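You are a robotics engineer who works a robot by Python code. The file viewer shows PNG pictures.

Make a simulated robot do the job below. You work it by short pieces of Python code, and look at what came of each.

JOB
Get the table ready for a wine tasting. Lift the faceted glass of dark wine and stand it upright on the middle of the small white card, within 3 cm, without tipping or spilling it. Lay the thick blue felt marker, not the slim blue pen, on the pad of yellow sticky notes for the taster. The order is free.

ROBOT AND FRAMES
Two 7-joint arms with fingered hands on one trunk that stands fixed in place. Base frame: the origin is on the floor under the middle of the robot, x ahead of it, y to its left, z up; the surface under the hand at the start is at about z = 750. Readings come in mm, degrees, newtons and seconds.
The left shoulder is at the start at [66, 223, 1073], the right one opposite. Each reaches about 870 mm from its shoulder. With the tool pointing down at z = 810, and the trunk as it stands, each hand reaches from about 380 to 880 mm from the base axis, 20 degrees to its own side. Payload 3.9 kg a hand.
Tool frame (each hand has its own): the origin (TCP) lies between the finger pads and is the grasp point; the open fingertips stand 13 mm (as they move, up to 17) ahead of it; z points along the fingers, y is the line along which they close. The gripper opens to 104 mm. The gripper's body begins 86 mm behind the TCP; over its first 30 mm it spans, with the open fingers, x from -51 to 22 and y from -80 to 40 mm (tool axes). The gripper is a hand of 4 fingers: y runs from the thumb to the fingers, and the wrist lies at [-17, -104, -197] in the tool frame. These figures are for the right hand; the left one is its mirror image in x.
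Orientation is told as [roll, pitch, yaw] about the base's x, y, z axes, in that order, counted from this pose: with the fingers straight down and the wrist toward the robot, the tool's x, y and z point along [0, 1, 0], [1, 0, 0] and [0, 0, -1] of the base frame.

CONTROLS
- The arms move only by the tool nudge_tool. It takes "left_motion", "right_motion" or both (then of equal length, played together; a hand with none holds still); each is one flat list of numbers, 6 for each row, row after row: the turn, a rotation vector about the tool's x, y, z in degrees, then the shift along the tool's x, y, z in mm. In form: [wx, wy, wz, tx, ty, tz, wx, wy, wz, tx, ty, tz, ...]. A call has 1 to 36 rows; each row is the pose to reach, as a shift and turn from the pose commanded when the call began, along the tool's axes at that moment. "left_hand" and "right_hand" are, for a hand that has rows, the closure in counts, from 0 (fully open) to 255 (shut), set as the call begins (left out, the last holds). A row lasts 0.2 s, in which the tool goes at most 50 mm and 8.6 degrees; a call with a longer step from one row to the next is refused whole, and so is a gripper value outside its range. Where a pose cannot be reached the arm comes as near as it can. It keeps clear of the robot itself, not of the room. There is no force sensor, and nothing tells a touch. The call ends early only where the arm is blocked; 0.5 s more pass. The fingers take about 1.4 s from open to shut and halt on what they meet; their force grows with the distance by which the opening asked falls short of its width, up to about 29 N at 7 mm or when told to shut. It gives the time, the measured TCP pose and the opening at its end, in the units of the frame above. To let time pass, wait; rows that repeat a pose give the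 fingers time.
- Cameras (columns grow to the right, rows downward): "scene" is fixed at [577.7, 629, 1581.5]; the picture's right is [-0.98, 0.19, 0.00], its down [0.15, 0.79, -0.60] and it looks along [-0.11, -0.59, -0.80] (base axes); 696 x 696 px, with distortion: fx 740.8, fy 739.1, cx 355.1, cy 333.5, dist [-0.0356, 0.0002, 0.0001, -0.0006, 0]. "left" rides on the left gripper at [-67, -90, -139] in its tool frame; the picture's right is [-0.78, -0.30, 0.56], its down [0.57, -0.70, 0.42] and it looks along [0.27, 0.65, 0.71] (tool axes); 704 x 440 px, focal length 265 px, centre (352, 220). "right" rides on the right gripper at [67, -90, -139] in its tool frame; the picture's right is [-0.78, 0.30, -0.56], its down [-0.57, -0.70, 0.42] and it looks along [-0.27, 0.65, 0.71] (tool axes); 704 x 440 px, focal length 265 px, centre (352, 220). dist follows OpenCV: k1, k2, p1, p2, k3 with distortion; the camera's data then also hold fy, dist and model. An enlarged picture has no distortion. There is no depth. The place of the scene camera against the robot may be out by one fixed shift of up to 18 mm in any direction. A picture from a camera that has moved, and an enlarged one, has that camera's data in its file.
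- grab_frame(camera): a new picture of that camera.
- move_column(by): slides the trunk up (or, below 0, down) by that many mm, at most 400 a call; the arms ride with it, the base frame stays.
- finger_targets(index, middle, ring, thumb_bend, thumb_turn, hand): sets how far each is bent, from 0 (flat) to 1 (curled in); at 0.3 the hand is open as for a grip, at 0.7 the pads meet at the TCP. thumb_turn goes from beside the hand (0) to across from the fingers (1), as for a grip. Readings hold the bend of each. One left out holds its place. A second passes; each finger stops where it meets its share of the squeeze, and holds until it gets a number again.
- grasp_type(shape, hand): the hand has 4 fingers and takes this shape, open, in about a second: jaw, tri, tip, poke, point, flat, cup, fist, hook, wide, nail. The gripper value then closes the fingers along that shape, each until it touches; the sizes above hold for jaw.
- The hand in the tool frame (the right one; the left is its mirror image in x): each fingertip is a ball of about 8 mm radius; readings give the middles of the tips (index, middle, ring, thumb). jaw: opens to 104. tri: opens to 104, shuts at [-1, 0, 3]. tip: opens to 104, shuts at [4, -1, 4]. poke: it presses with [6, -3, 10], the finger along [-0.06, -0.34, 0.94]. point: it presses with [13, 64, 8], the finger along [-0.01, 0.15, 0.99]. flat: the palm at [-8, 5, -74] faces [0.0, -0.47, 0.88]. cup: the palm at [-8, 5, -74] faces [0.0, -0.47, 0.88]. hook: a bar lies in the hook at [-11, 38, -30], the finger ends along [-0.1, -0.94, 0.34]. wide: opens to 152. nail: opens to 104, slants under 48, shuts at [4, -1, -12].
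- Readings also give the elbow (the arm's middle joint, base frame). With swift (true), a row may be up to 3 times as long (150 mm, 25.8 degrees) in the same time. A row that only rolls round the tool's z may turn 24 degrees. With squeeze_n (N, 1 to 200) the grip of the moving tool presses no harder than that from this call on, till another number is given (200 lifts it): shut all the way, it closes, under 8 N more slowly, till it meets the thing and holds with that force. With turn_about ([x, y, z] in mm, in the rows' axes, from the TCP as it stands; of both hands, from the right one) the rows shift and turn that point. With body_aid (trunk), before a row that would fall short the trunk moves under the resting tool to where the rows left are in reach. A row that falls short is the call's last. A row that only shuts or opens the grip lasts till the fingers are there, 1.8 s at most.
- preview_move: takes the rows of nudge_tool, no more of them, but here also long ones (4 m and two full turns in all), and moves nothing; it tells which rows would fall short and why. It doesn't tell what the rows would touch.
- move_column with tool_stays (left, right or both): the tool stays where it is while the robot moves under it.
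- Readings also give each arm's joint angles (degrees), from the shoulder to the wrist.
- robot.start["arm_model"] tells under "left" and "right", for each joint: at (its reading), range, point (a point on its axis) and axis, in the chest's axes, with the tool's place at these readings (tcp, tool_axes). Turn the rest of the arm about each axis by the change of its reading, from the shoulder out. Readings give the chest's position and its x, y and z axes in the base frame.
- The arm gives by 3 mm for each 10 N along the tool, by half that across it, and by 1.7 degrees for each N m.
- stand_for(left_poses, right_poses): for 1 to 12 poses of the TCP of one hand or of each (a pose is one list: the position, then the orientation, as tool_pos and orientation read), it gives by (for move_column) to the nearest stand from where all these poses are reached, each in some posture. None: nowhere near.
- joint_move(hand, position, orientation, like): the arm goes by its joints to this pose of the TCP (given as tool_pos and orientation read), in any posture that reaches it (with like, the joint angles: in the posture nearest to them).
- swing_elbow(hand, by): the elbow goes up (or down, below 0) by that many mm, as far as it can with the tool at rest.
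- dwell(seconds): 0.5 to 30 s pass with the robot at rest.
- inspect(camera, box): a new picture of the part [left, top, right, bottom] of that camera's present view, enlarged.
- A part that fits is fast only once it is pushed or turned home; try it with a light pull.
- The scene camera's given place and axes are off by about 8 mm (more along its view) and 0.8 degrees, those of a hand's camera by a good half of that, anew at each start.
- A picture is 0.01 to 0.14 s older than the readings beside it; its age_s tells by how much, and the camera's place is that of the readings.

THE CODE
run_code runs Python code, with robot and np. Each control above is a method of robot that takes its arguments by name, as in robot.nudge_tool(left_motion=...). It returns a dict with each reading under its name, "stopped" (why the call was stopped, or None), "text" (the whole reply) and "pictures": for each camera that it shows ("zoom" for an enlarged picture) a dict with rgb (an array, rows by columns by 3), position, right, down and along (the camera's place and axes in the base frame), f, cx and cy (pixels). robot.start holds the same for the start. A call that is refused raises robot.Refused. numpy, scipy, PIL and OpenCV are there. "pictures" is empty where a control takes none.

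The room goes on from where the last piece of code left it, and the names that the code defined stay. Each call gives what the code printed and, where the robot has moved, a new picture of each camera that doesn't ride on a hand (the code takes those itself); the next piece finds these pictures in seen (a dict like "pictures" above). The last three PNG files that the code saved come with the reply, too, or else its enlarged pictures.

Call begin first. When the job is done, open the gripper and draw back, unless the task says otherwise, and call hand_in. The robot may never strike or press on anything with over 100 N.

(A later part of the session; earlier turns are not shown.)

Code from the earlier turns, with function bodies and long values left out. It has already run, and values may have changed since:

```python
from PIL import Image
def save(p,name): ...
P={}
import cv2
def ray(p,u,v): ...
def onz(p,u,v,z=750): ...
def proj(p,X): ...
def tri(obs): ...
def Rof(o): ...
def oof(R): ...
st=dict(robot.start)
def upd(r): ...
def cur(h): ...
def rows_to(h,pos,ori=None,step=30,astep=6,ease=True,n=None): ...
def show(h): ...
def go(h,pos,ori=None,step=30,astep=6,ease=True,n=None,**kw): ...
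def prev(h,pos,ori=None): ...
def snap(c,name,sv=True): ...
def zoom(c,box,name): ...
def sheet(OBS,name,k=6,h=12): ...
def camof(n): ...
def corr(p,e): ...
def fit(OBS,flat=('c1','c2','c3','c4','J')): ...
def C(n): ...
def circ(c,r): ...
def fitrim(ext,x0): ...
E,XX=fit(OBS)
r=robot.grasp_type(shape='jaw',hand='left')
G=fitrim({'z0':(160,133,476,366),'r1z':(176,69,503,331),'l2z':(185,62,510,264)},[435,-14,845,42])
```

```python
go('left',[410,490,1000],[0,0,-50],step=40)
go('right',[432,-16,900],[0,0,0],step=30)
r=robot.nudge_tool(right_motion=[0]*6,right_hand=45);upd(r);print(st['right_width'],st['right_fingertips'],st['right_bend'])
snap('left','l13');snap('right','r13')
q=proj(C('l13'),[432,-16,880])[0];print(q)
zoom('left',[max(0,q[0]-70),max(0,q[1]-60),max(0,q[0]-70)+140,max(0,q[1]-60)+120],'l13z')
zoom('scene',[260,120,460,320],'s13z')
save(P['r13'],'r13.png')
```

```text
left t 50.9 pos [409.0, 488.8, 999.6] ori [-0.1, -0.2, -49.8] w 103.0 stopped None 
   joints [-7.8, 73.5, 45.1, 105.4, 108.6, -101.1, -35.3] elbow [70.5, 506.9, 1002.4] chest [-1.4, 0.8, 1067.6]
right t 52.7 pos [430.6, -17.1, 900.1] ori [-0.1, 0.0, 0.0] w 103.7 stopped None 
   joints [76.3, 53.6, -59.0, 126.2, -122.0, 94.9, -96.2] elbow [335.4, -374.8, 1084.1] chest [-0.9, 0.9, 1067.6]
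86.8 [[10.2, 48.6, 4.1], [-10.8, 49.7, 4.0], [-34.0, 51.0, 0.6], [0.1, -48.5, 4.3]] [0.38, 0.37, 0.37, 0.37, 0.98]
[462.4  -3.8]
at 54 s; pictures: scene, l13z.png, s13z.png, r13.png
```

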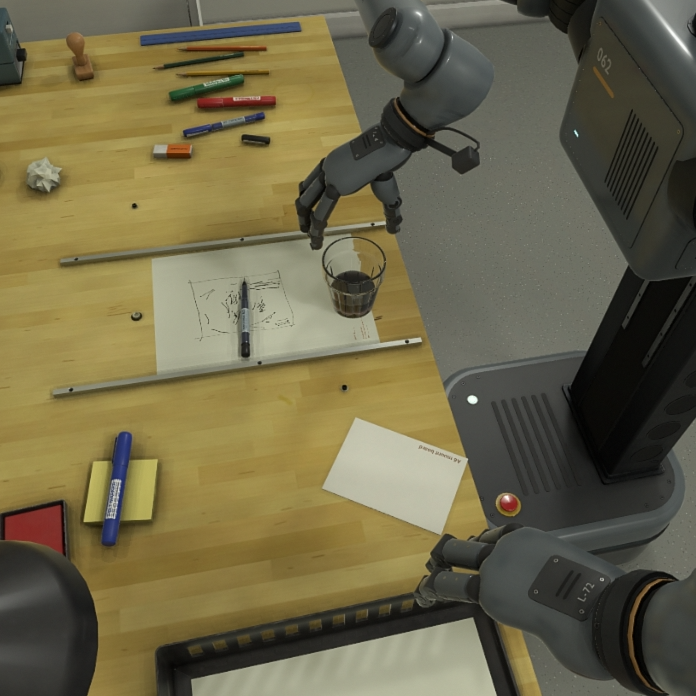

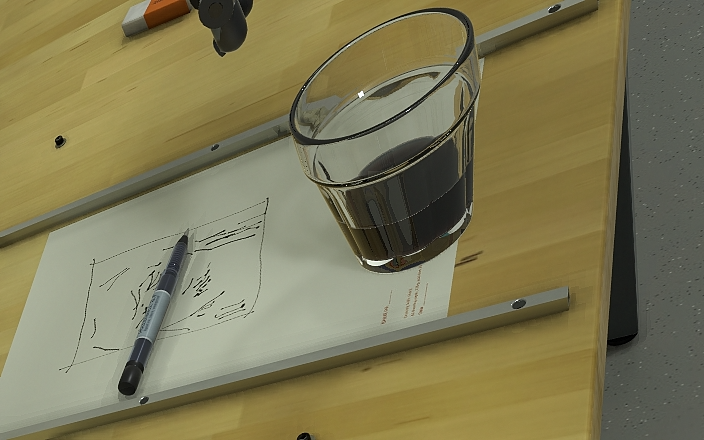

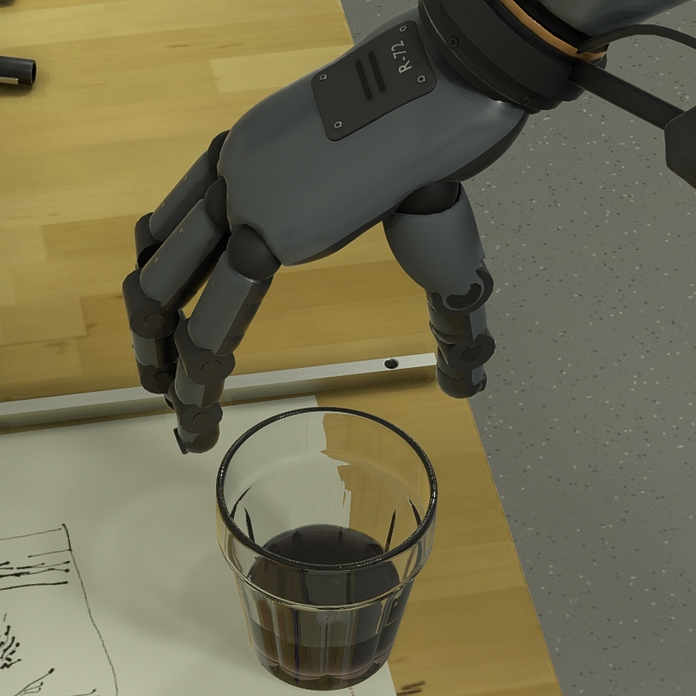

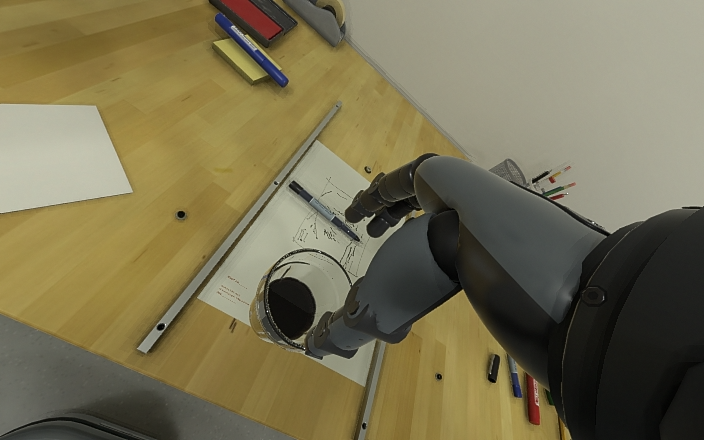

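```python
def overlay(n,h='right',glass=None,extra=()):
    im=np.ascontiguousarray(P[n]['rgb']).astype(np.uint8).copy(); c=C(n)
    p,Rm=cur(h)
    for t in st[h+'_fingertips']:
        X=p+Rm@np.array(t);q=proj(c,X)[0]; rad=8*c['f']/((X-c['position'])@c['along'])
        cv2.circle(im,(int(q[0]),int(q[1])),int(rad),(0,255,0),1)
    if glass is not None:
        for q in proj(c,circ(glass[:3],glass[3]))[::6]: cv2.circle(im,(int(round(q[0])),int(round(q[1]))),1,(255,0,0),-1)
    for X in extra:
        q=proj(c,X)[0];cv2.drawMarker(im,(int(q[0]),int(q[1])),(0,255,255),cv2.MARKER_CROSS,14,1)
    Image.fromarray(im).save(n+'.png')
r=robot.nudge_tool(right_motion=[0]*6,right_hand=0);upd(r)
go('right',[432,-16,860],[0,0,0],step=15);print(st['right_fingertips'])
zoom('scene',[280,170,440,330],'s14z');overlay('s14z',glass=G)
zoom('right',[200,150,440,390],'r14z');overlay('r14z',glass=G)
zoom('left',[410,0,530,90],'l14z');overlay('l14z',glass=G)
```

```text
right t 56.3 pos [433.0, -15.5, 858.9] ori [0.0, 0.0, 0.0] w 101.3 stopped None 
   joints [73.3, 52.4, -63.3, 126.2, -127.7, 92.1, -94.4] elbow [335.0, -375.4, 1067.4] chest [-0.9, 0.8, 1067.6]
[[12.6, 59.8, 2.7], [-11.1, 58.9, 4.2], [-34.9, 60.1, 0.9], [0.0, -59.8, 1.3]]
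at 56 s; pictures: scene, s14z.png, r14z.png, l14z.png
```

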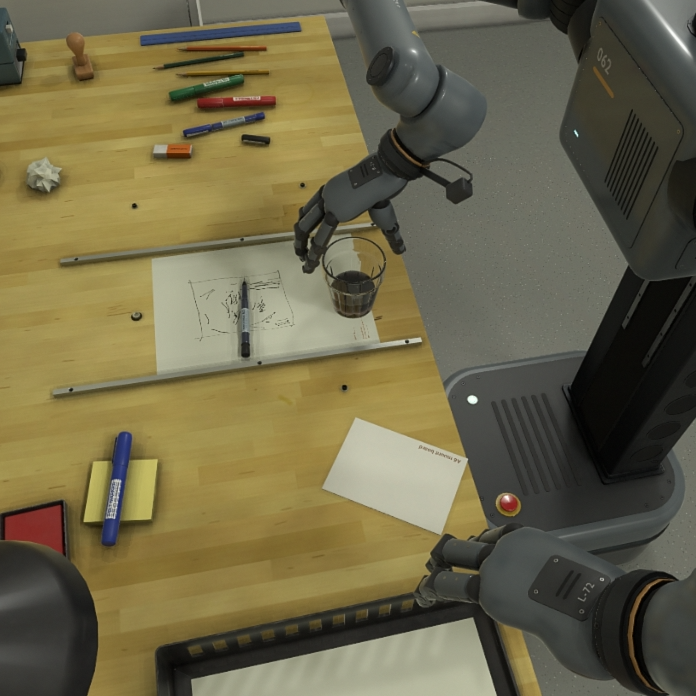

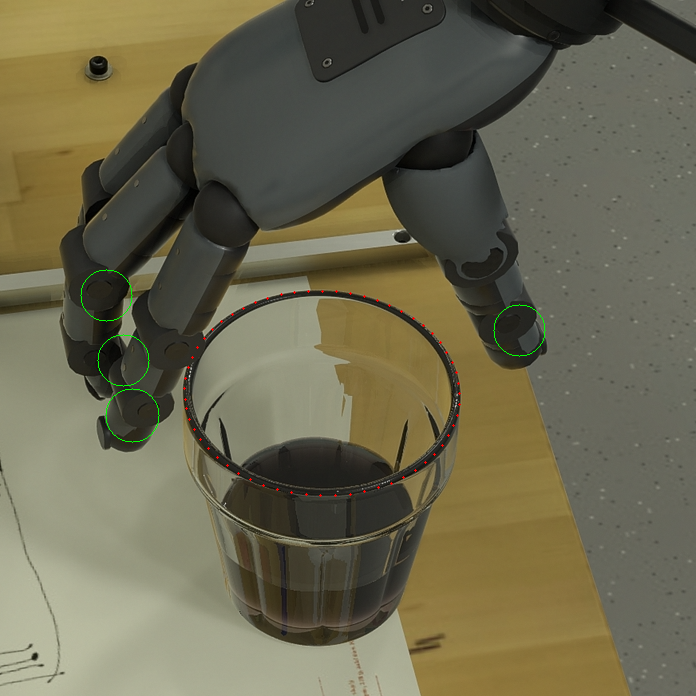

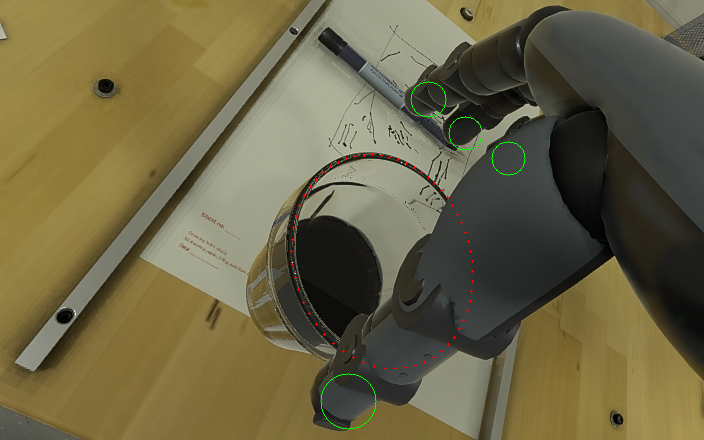

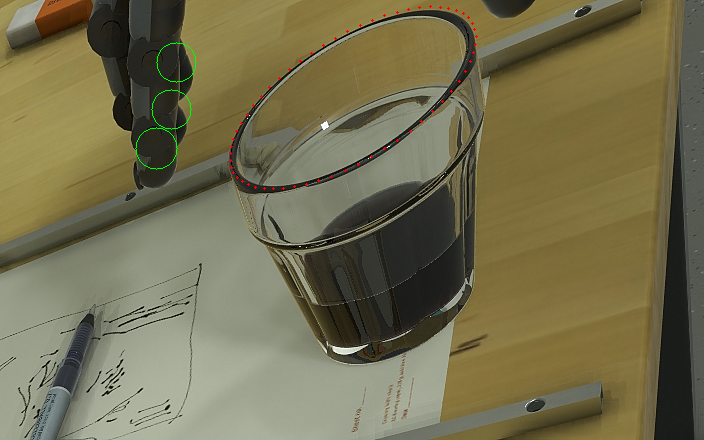

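```python
go('right',[430,-16,842],[0,0,0],step=6)
go('right',[430,-16,826],[0,0,0],step=5);print(st['right_fingertips'])
zoom('scene',[280,190,440,350],'s15z');overlay('s15z',glass=G)
zoom('right',[200,150,440,390],'r15z');overlay('r15z',glass=G)
zoom('left',[410,0,530,90],'l15z');overlay('l15z',glass=G)
```

```text
right t 57.6 pos [431.1, -15.1, 842.7] ori [0.0, 0.0, 0.0] w 101.3 stopped None 
   joints [72.1, 52.1, -65.0, 126.6, -129.9, 91.1, -93.4] elbow [332.1, -374.3, 1059.1] chest [-1.0, 0.8, 1067.6]
right t 59.0 pos [428.0, -15.0, 826.0] ori [0.0, 0.0, 0.0] w 101.3 stopped None 
   joints [70.8, 51.6, -67.0, 126.6, -132.4, 90.1, -92.4] elbow [330.4, -376.2, 1051.4] chest [-0.9, 0.9, 1067.6]
[[12.6, 59.8, 2.7], [-11.1, 58.9, 4.2], [-34.9, 60.1, 0.9], [0.0, -59.8, 1.3]]
at 59 s; pictures: scene, s15z.png, r15z.png, l15z.png
```

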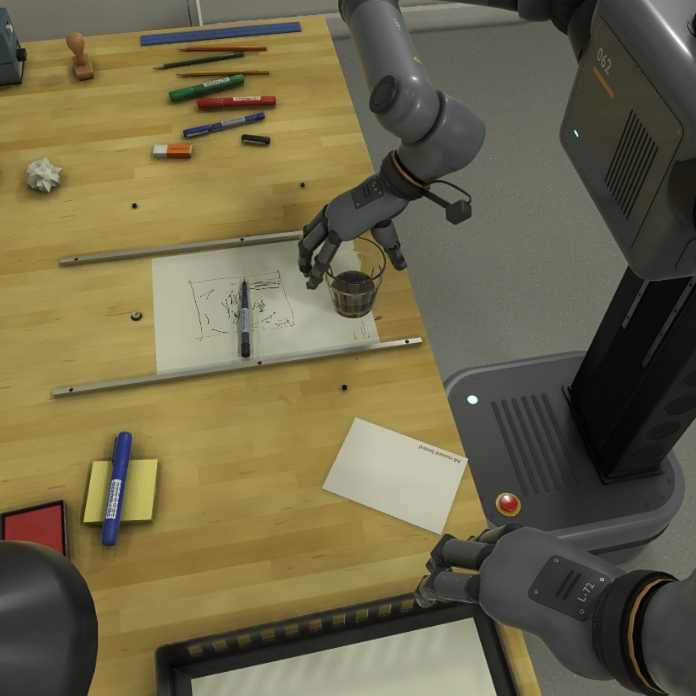

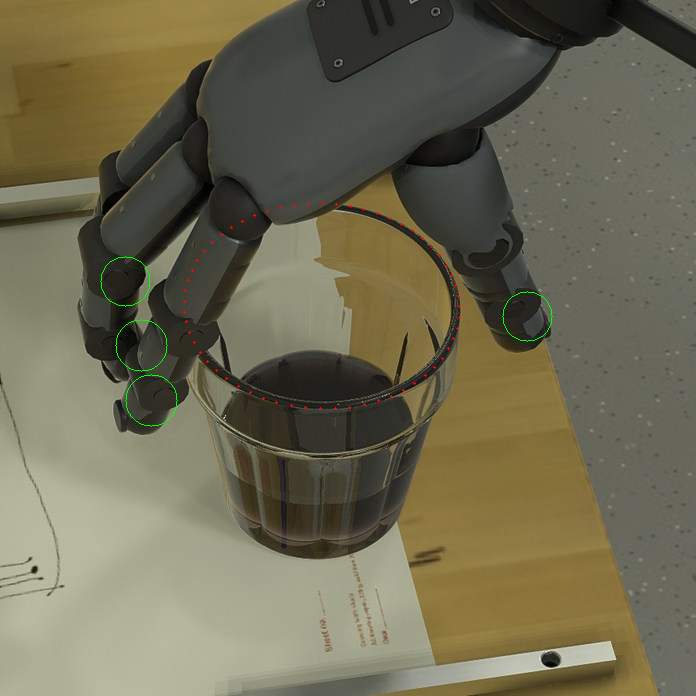

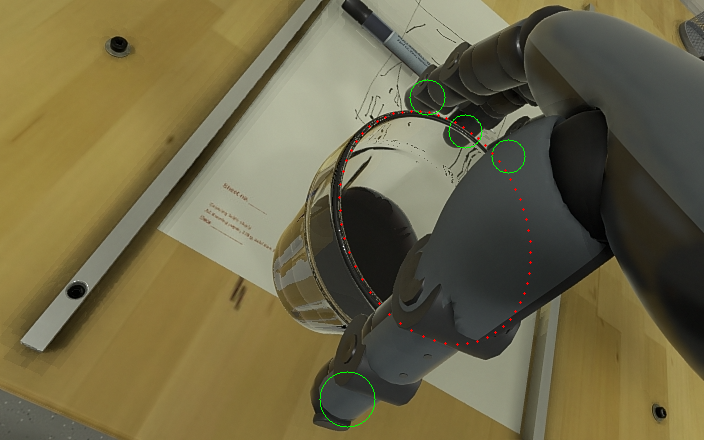

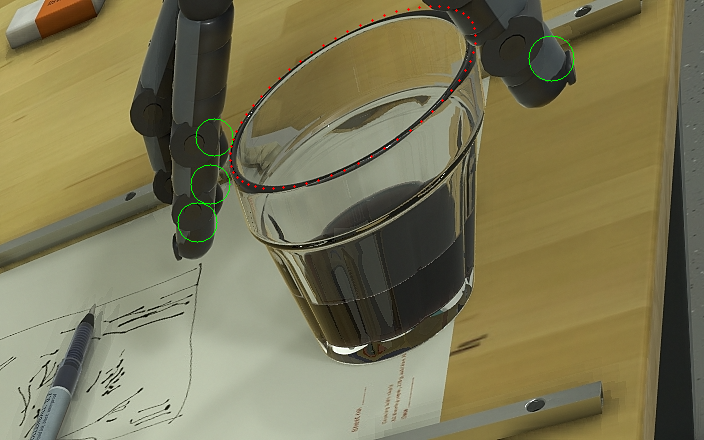

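```python
print('index',tri([(C('s15z'),139,412),(C('l15z'),194,240),(C('r15z'),423,100)]))
print('thumb',tri([(C('s15z'),521,329),(C('l15z'),541,85),(C('r15z'),340,402)]))
p,Rm=cur('right');print([p+Rm@np.array(t) for t in st['right_fingertips']],G)
r=robot.nudge_tool(right_motion=[0]*6,right_hand=25);upd(r);show('right');print(st['right_fingertips'])
zoom('scene',[280,190,440,350],'s16z');overlay('s16z',glass=G)
zoom('left',[410,0,530,90],'l16z');overlay('l16z',glass=G)
```

```text
index (array([491.5,  -3.5, 816.7]), [0.6, 0.4, 0.3])
thumb (array([370. , -16.7, 816.5]), [0.8, 2.3, 1.6])
[array([487.8,  -2.4, 823.3]), array([486.9, -26.1, 821.8]), array([488.1, -49.9, 825.1]), array([368.2, -15. , 824.7])] [432.1 -21.3 835.8  41.8]
right t 59.8 pos [428.0, -15.1, 826.1] ori [0.0, 0.0, 0.0] w 91.0 stopped None 
   joints [70.8, 51.6, -66.9, 126.6, -132.4, 90.2, -92.4] elbow [330.4, -376.2, 1051.4] chest [-1.0, 0.9, 1067.6]
[[11.9, 54.9, 4.0], [-10.1, 55.0, 3.9], [-33.6, 54.9, 0.7], [-0.1, -56.0, 2.4]]
at 60 s; pictures: scene, s16z.png, l16z.png
```

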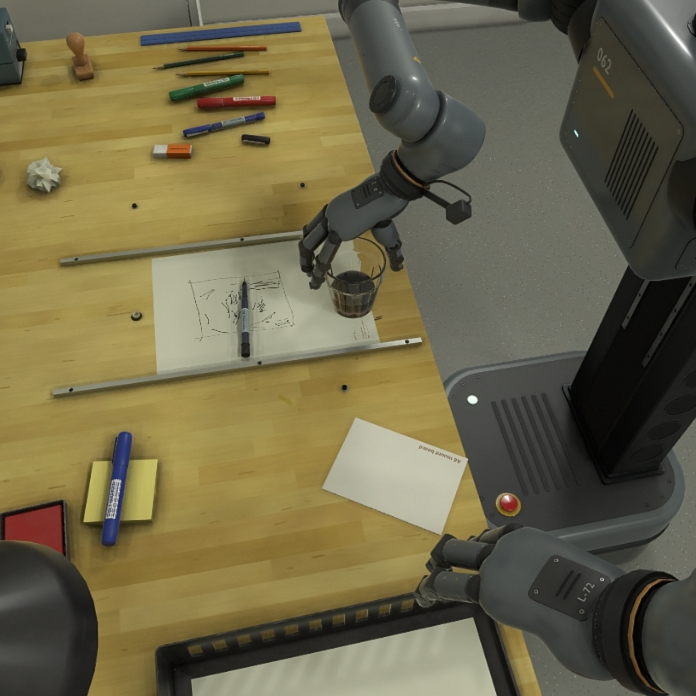

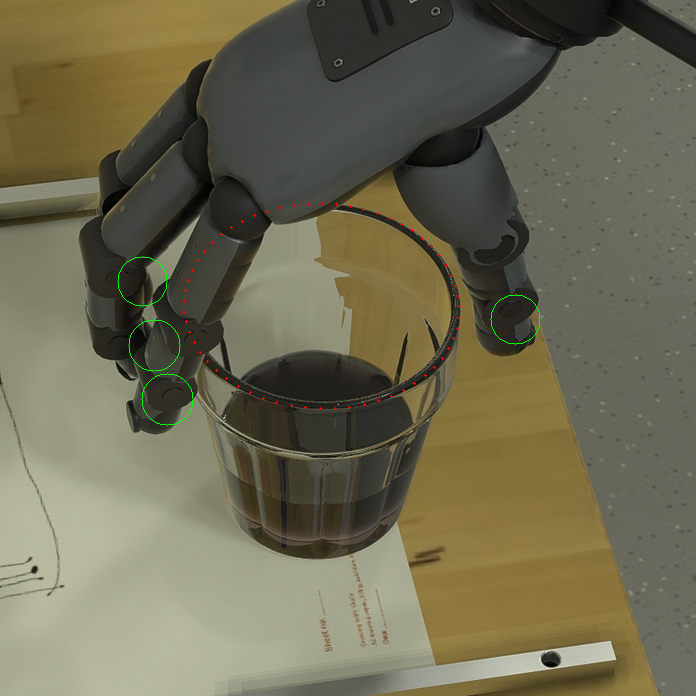

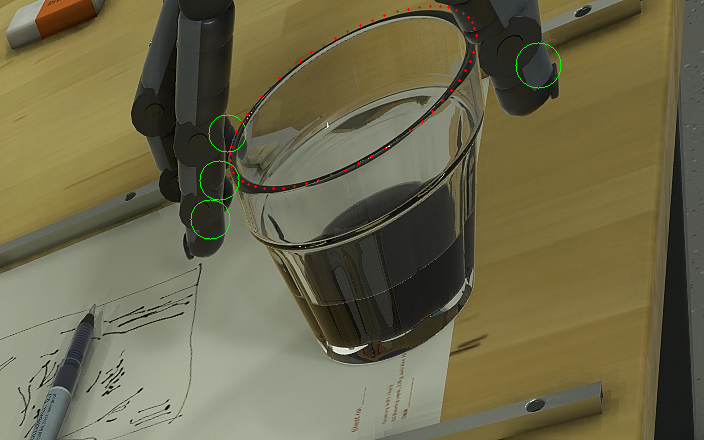

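```python
r=robot.nudge_tool(right_motion=[0,0,0,0,0.5,-1.5,0,0,0,0,1,-3]);upd(r);show('right')
r=robot.nudge_tool(right_motion=[0]*6*5,right_hand=255,squeeze_n=6);upd(r);show('right');print(st['right_fingertips'],st['right_bend'])
r=robot.dwell(seconds=1);upd(r);print(st['right_width'],st['right_fingertips'],st['right_bend'])
zoom('scene',[280,190,440,350],'s17z');overlay('s17z',glass=G)
zoom('right',[200,150,440,390],'r17z');overlay('r17z',glass=G)
zoom('left',[410,0,530,90],'l17z');overlay('l17z',glass=G)
```

```text
right t 60.4 pos [430.7, -16.6, 829.2] ori [0.0, 0.0, 0.0] w 90.9 stopped None 
   joints [71.0, 51.9, -66.6, 126.6, -131.9, 90.1, -92.7] elbow [332.1, -374.2, 1055.7] chest [-1.0, 0.8, 1067.6]
right t 62.4 pos [430.5, -16.2, 829.1] ori [0.0, 0.0, 0.0] w 78.7 stopped None 
   joints [71.0, 51.8, -66.7, 126.6, -132.0, 90.2, -92.6] elbow [334.5, -376.0, 1051.4] chest [-1.0, 0.9, 1067.6]
[[11.6, 44.3, 4.1], [-11.5, 46.3, 3.8], [-33.2, 40.7, 0.7], [-0.2, -46.8, 2.8]] [0.41, 0.4, 0.45, 0.39, 0.99]
78.7 [[11.6, 44.3, 4.1], [-11.5, 46.3, 3.8], [-33.2, 40.7, 0.7], [-0.2, -46.8, 2.8]] [0.41, 0.4, 0.45, 0.39, 0.99]
at 63 s; pictures: scene, s17z.png, r17z.png, l17z.png
```

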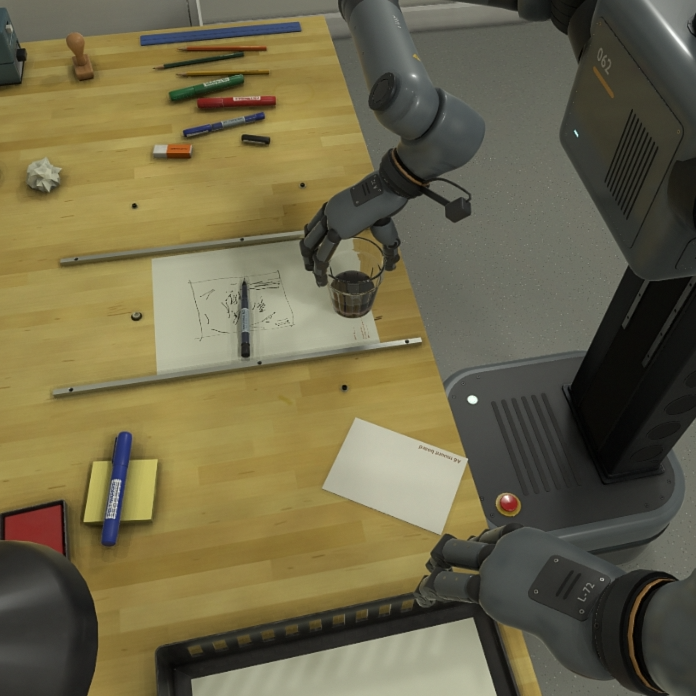

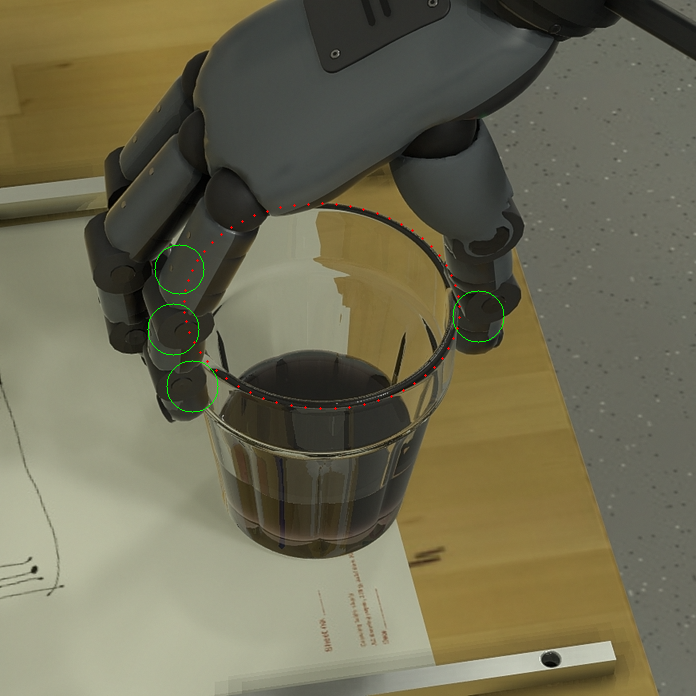

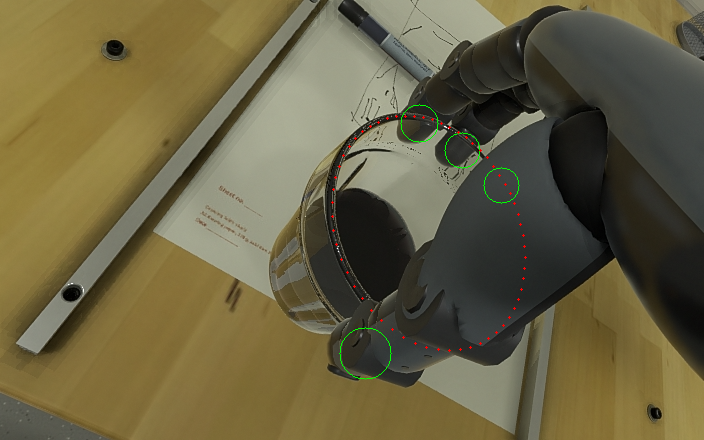

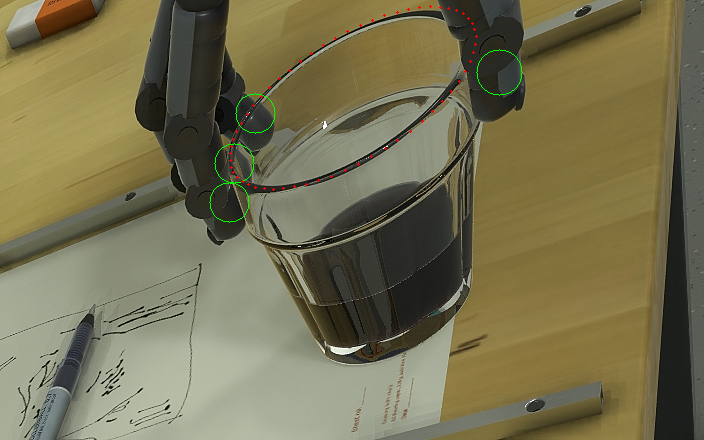

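```python
r=robot.nudge_tool(right_motion=[0]*6*4,right_hand=255,squeeze_n=20);upd(r);show('right');print(st['right_fingertips'],st['right_bend'])
zoom('right',[200,150,440,390],'r18a')
gpick=np.array(st['right_tool_pos'])
r=robot.nudge_tool(right_motion=[x for d in (1,2.5,4.5,7,9.5,11,12) for x in (0,0,0,0,0,-d)]);upd(r);show('right');print(st['right_fingertips'],st['right_bend'])
r=robot.dwell(seconds=1);upd(r)
G2=G+np.array([0,0,12,0])
zoom('scene',[280,190,440,350],'s18z');overlay('s18z',glass=G2)
zoom('right',[200,150,440,390],'r18z');overlay('r18z',glass=G2)
zoom('left',[410,0,530,90],'l18z');overlay('l18z',glass=G2)
```

```text
right t 64.3 pos [430.5, -16.1, 828.9] ori [0.0, 0.0, 0.0] w 76.0 stopped None 
   joints [71.0, 51.8, -66.7, 126.6, -132.0, 90.1, -92.7] elbow [334.5, -376.0, 1051.4] chest [-1.0, 0.9, 1067.6]
[[10.8, 43.5, 3.9], [-11.5, 46.3, 3.8], [-33.2, 40.7, 0.7], [-0.6, -45.0, 3.2]] [0.42, 0.4, 0.45, 0.42, 0.99]
right t 66.2 pos [430.5, -16.5, 841.4] ori [0.0, 0.0, 0.0] w 76.2 stopped None 
   joints [72.0, 52.4, -65.4, 126.9, -130.0, 90.9, -93.1] elbow [332.8, -377.1, 1061.1] chest [0.7, 0.5, 1066.9]
[[10.8, 43.5, 3.9], [-11.5, 46.3, 3.8], [-33.2, 40.7, 0.7], [-0.6, -45.0, 3.2]] [0.42, 0.4, 0.45, 0.41, 0.99]
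at 67 s; pictures: scene, s18z.png, r18z.png, l18z.png
```

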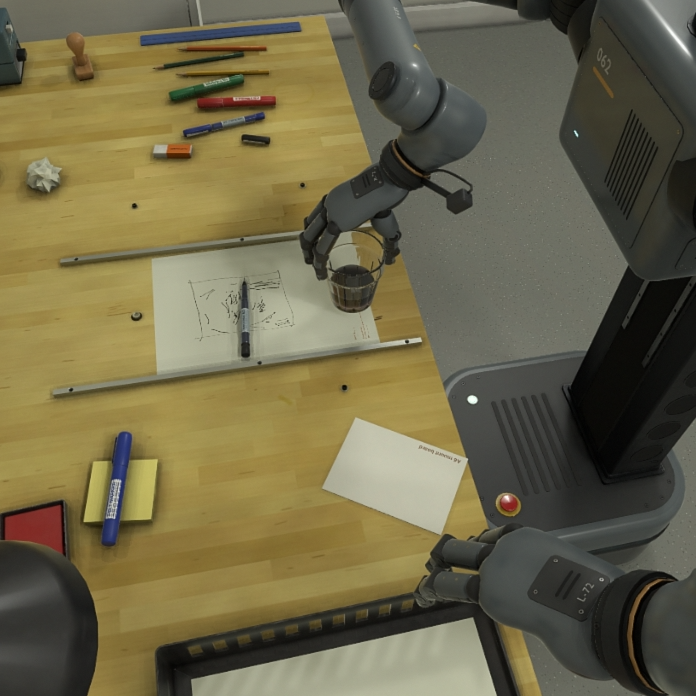

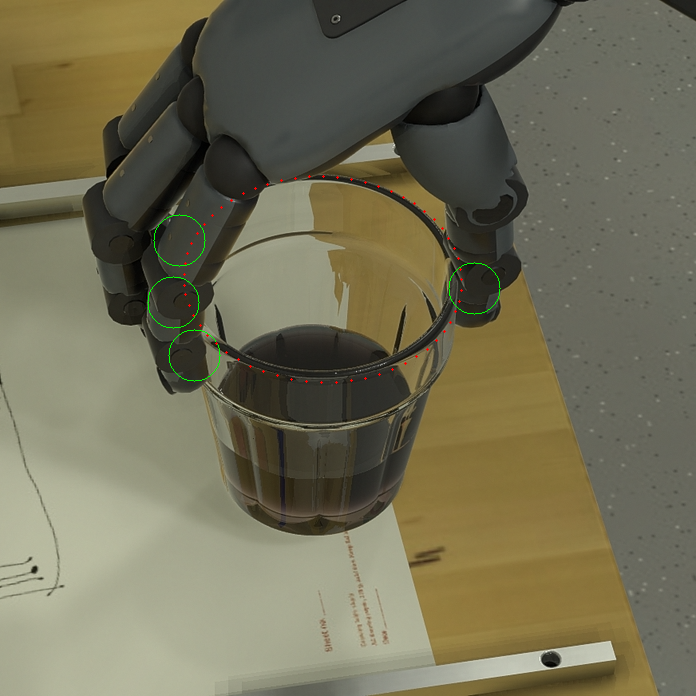

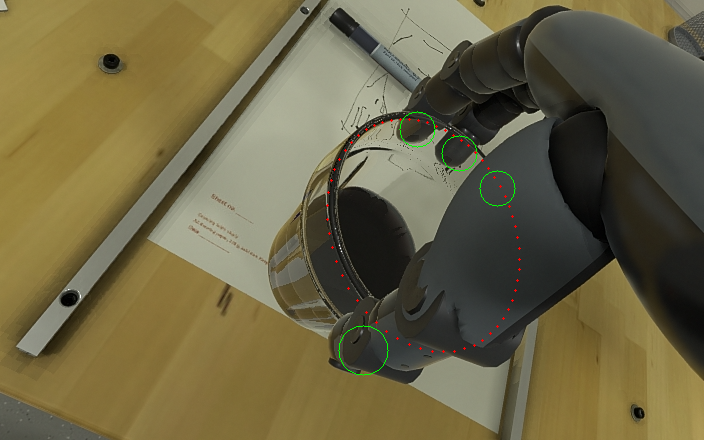

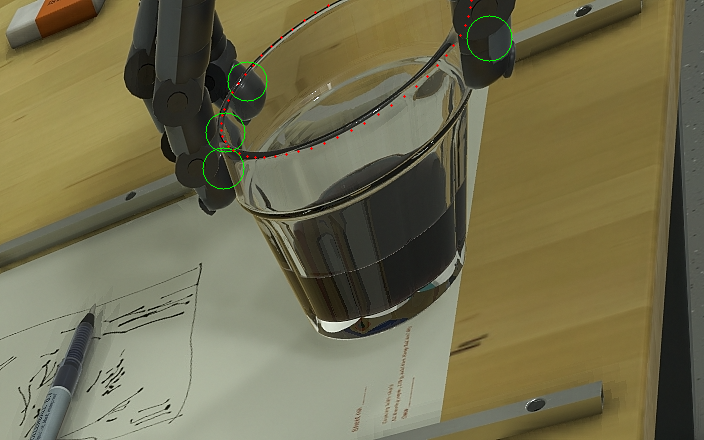

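```python
go('right',[430.5,-16,870],[0,0,0],step=6);print(st['right_fingertips'])
zoom('right',[200,150,440,390],'r19z')
a=np.asarray(P['r18z']['rgb']).astype(np.uint8);b=np.asarray(P['r19z']['rgb']).astype(np.uint8);c=np.asarray(P['r18a']['rgb']).astype(np.uint8)
Image.fromarray(np.hstack([cv2.resize(x[90:360,250:480],None,fx=2,fy=2,interpolation=cv2.INTER_CUBIC) for x in (c,a,b)])).save('cmp.png')
cardc=np.mean([XX[k] for k in('c1','c2','c3','c4')],0);print(cardc,G)
tgt=gpick[:2]+cardc[:2]-G[:2];print(tgt)
r=prev('right',[tgt[0],tgt[1],870],[0,0,0])
```

```text
right t 68.9 pos [430.4, -15.4, 868.8] ori [0.0, 0.0, 0.0] w 76.2 stopped None 
   joints [74.5, 53.0, -62.6, 126.8, -125.9, 92.7, -94.3] elbow [333.1, -378.5, 1072.5] chest [0.7, 0.6, 1066.9]
[[10.8, 43.5, 3.9], [-11.5, 46.3, 3.8], [-33.2, 40.7, 0.7], [-0.6, -45.0, 3.2]]
[430.6 249.  748.8] [432.1 -21.3 835.8  41.8]
[429.  254.2]
every row is in reach
right fingertips at the last pose, as now bent (base frame): [[473.0, 265.0, 867.0], [476.0, 243.0, 867.0], [470.0, 221.0, 870.0], [384.0, 254.0, 868.0]]
at 69 s; pictures: scene, r19z.png, cmp.png
```

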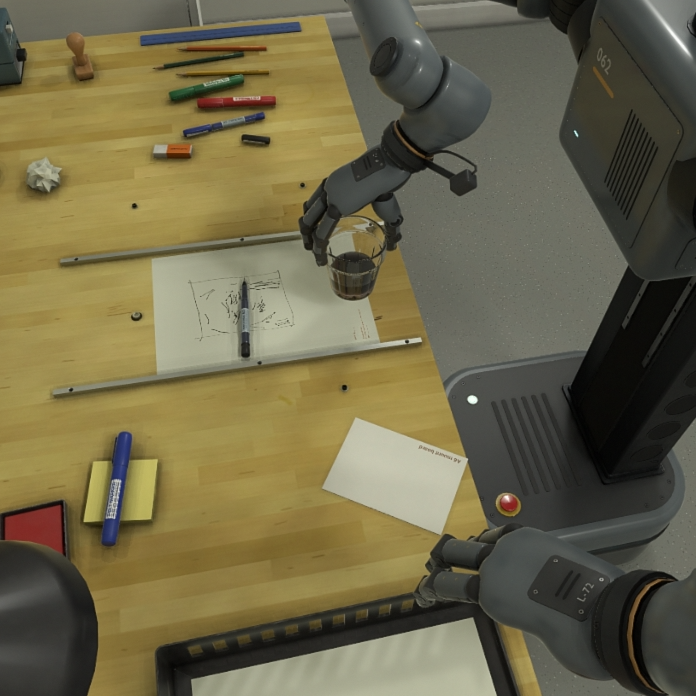

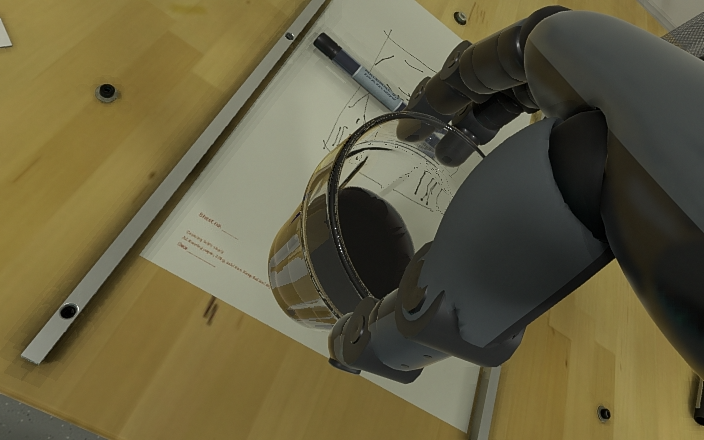

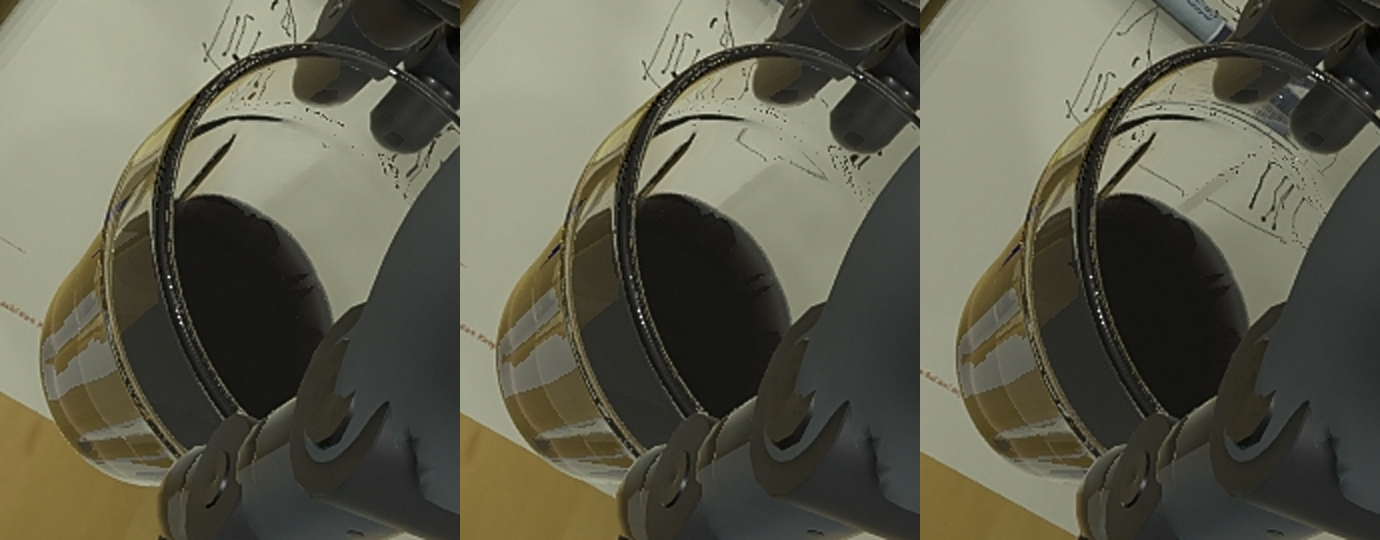

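```python
go('right',[tgt[0],tgt[1]-1,869],[0,0,0],n=36);print(st['right_fingertips'])
go('right',[tgt[0],tgt[1]-1,845],[0,0,0],step=5)
G3=np.r_[G[:3]+np.array(st['right_tool_pos'])-gpick,G[3]]
zoom('right',[200,150,440,390],'r20z');overlay('r20z',glass=G3,extra=[cardc])
q=proj(C('scene0'),cardc+[0,0,50])[0];zoom('scene',[q[0]-100,q[1]-100,q[0]+100,q[1]+100],'s20z');overlay('s20z',glass=G3,extra=[cardc])
q=proj(C('l13'),cardc+[0,0,50])[0];print(q);zoom('left',[q[0]-110,q[1]-90,q[0]+110,q[1]+90],'l20z');overlay('l20z',glass=G3,extra=[cardc])
```

```text
right t 76.5 pos [427.8, 252.8, 869.7] ori [0.0, 0.1, 0.0] w 76.3 stopped None 
   joints [94.1, 1.0, -69.6, 75.9, -128.6, 93.4, -89.4] elbow [358.7, -102.3, 1088.5] chest [0.5, 0.9, 1072.8]
[[10.8, 43.5, 3.9], [-11.5, 46.3, 3.8], [-33.2, 40.7, 0.7], [-0.6, -45.0, 3.2]]
right t 78.3 pos [430.6, 254.1, 844.7] ori [0.0, 0.0, 0.0] w 76.3 stopped None 
   joints [92.5, 0.2, -72.0, 75.2, -129.8, 91.3, -88.3] elbow [355.5, -105.6, 1079.6] chest [0.5, 1.1, 1072.8]
[452.2 157.8]
at 78 s; pictures: scene, r20z.png, s20z.png, l20z.png
```

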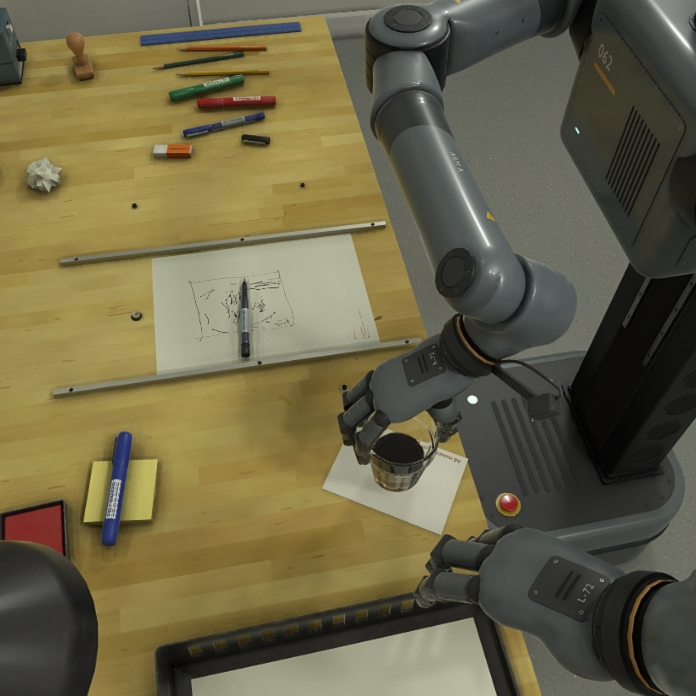

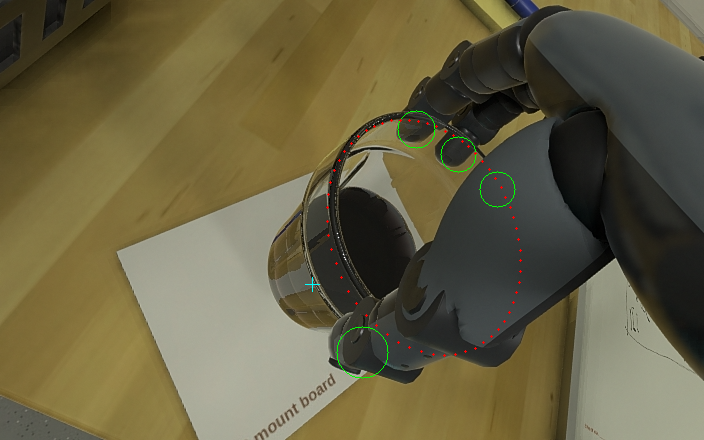

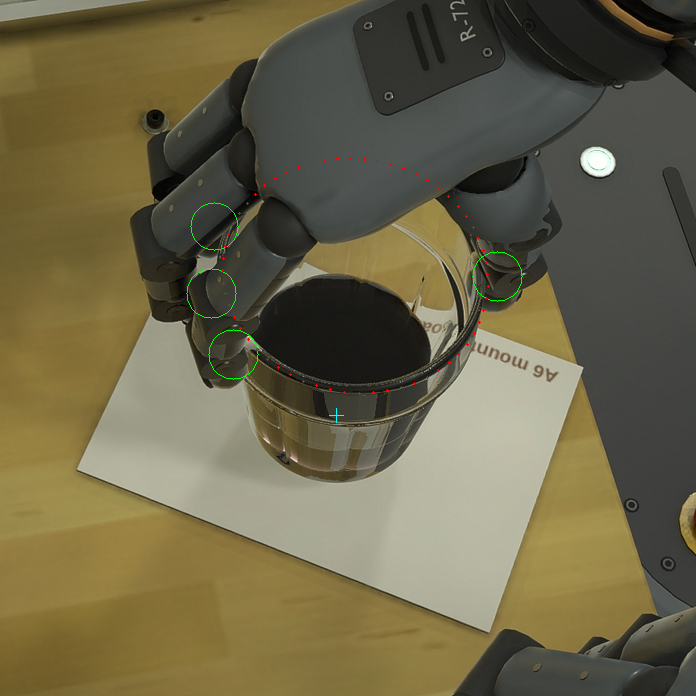

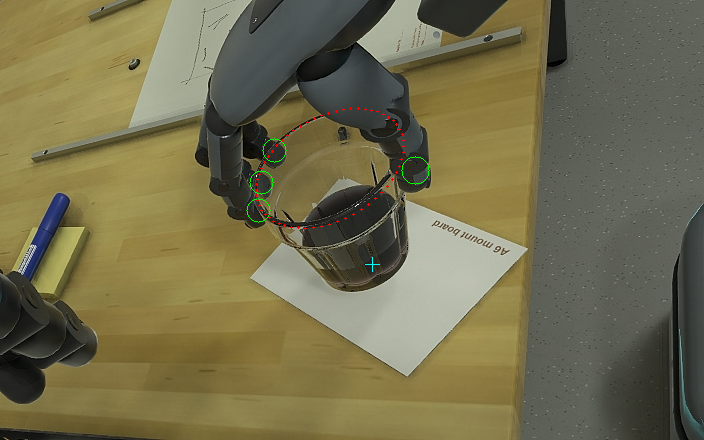

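```python
go('right',[429.5,253.8,835],[0,0,0],step=3)
z=st['right_tool_pos'][2];dz=z-829.7
r=robot.nudge_tool(right_motion=[x for t in np.linspace(0,1,9)[1:] for x in (0,0,0,0,0,float(dz*t))]);upd(r);show('right');print(st['right_fingertips'])
r=robot.dwell(seconds=0.5);upd(r);show('right')
def looks(tag):
    G3=np.r_[G[:3]+np.array(st['right_tool_pos'])-gpick,G[3]]
    zoom('right',[200,150,440,390],'r'+tag)
    q=proj(C('scene0'),cardc+[0,0,40])[0];zoom('scene',[q[0]-80,q[1]-80,q[0]+80,q[1]+80],'s'+tag)
    q=proj(C('l13'),cardc+[0,0,45])[0];zoom('left',[q[0]-75,q[1]-50,q[0]+75,q[1]+50],'l'+tag)
looks('21z')
```

```text
right t 79.4 pos [429.1, 253.2, 836.5] ori [0.0, 0.0, 0.0] w 76.3 stopped None 
   joints [91.9, -0.2, -72.9, 75.1, -130.2, 90.8, -87.7] elbow [358.4, -101.5, 1074.1] chest [0.6, 0.9, 1072.8]
right t 81.3 pos [428.6, 254.4, 829.9] ori [0.1, 0.0, 0.0] w 76.3 stopped None 
   joints [91.5, -0.5, -73.6, 74.8, -130.5, 90.1, -87.3] elbow [360.4, -105.2, 1073.9] chest [0.1, 1.0, 1072.9]
[[10.8, 43.5, 3.9], [-11.5, 46.3, 3.8], [-33.2, 40.7, 0.7], [-0.6, -45.0, 3.2]]
right t 81.8 pos [428.5, 254.3, 829.9] ori [0.0, 0.0, 0.0] w 75.9 stopped None 
   joints [91.5, -0.5, -73.6, 74.8, -130.5, 90.2, -87.4] elbow [355.5, -98.7, 1074.7] chest [0.1, 1.0, 1072.9]
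at 82 s; pictures: scene, r21z.png, s21z.png, l21z.png
```

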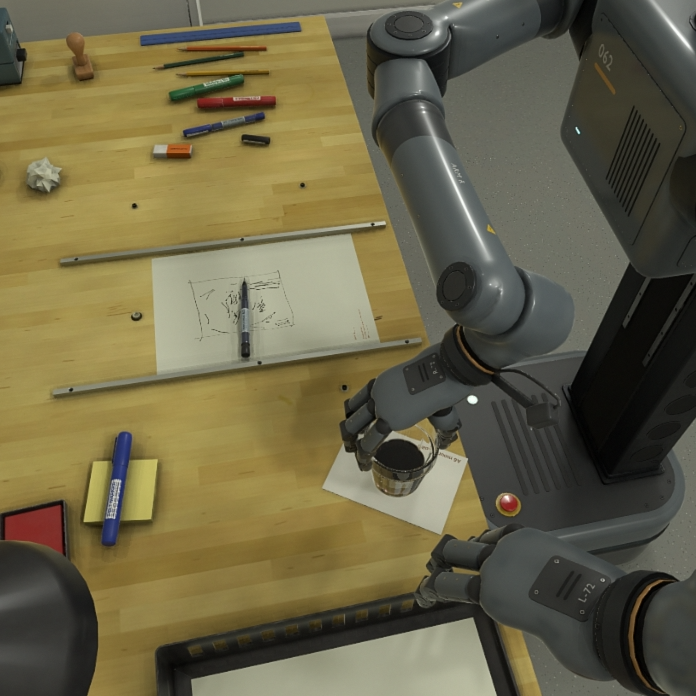

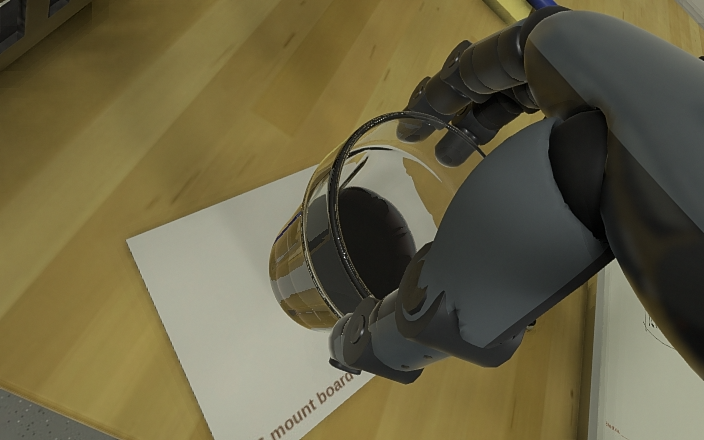

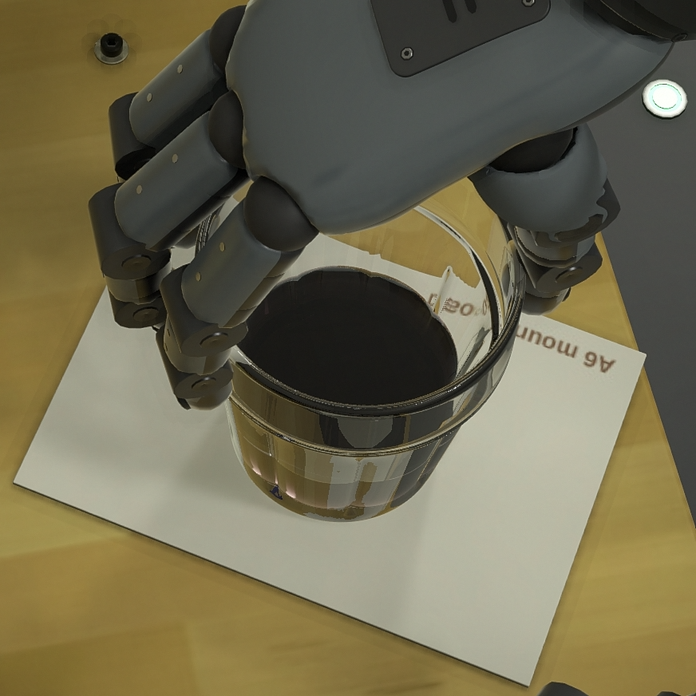

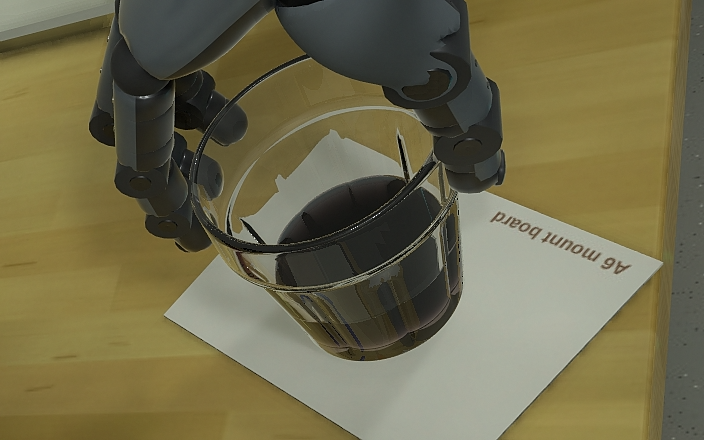

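```python
r=robot.nudge_tool(right_motion=[0,0,0,0,0,0.5,0,0,0,0,0,1,0,0,0,0,0,1.5,0,0,0,0,0,1.5]);upd(r);show('right')
looks('22z')
def shift(a,b,box):
    A=cv2.cvtColor(np.asarray(P[a]['rgb']).astype(np.uint8),cv2.COLOR_RGB2GRAY).astype(np.float32);B=cv2.cvtColor(np.asarray(P[b]['rgb']).astype(np.uint8),cv2.COLOR_RGB2GRAY).astype(np.float32)
    x0,y0,x1,y1=box;m=12
    R=cv2.matchTemplate(B[y0-m:y1+m,x0-m:x1+m],A[y0:y1,x0:x1],cv2.TM_CCOEFF_NORMED);R=cv2.resize(R,None,fx=9,fy=9,interpolation=cv2.INTER_CUBIC)
    j,i=np.unravel_index(R.argmax(),R.shape);return round((i-4)/9-m,1),round((j-4)/9-m,1)
print('foot',shift('l21z','l22z',(320,330,440,372)),'hand',shift('l21z','l22z',(380,50,490,150)),'card',shift('l21z','l22z',(490,205,640,280)))
print('foot',shift('s21z','s22z',(270,480,410,530)),'hand',shift('s21z','s22z',(380,20,520,100)))
```

```text
right t 82.8 pos [428.4, 254.5, 829.4] ori [0.0, -0.1, 0.0] w 75.9 stopped None 
   joints [91.5, -0.6, -73.6, 74.7, -130.5, 90.1, -87.3] elbow [359.2, -103.1, 1073.5] chest [-0.5, -0.0, 1071.9]
foot (np.float64(0.7), np.float64(0.0)) hand (np.float64(0.7), np.float64(1.8)) card (np.float64(-0.2), np.float64(0.2))
foot (np.float64(0.2), np.float64(-1.0)) hand (np.float64(0.9), np.float64(1.4))
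at 83 s; pictures: scene, r22z.png, s22z.png, l22z.png
```

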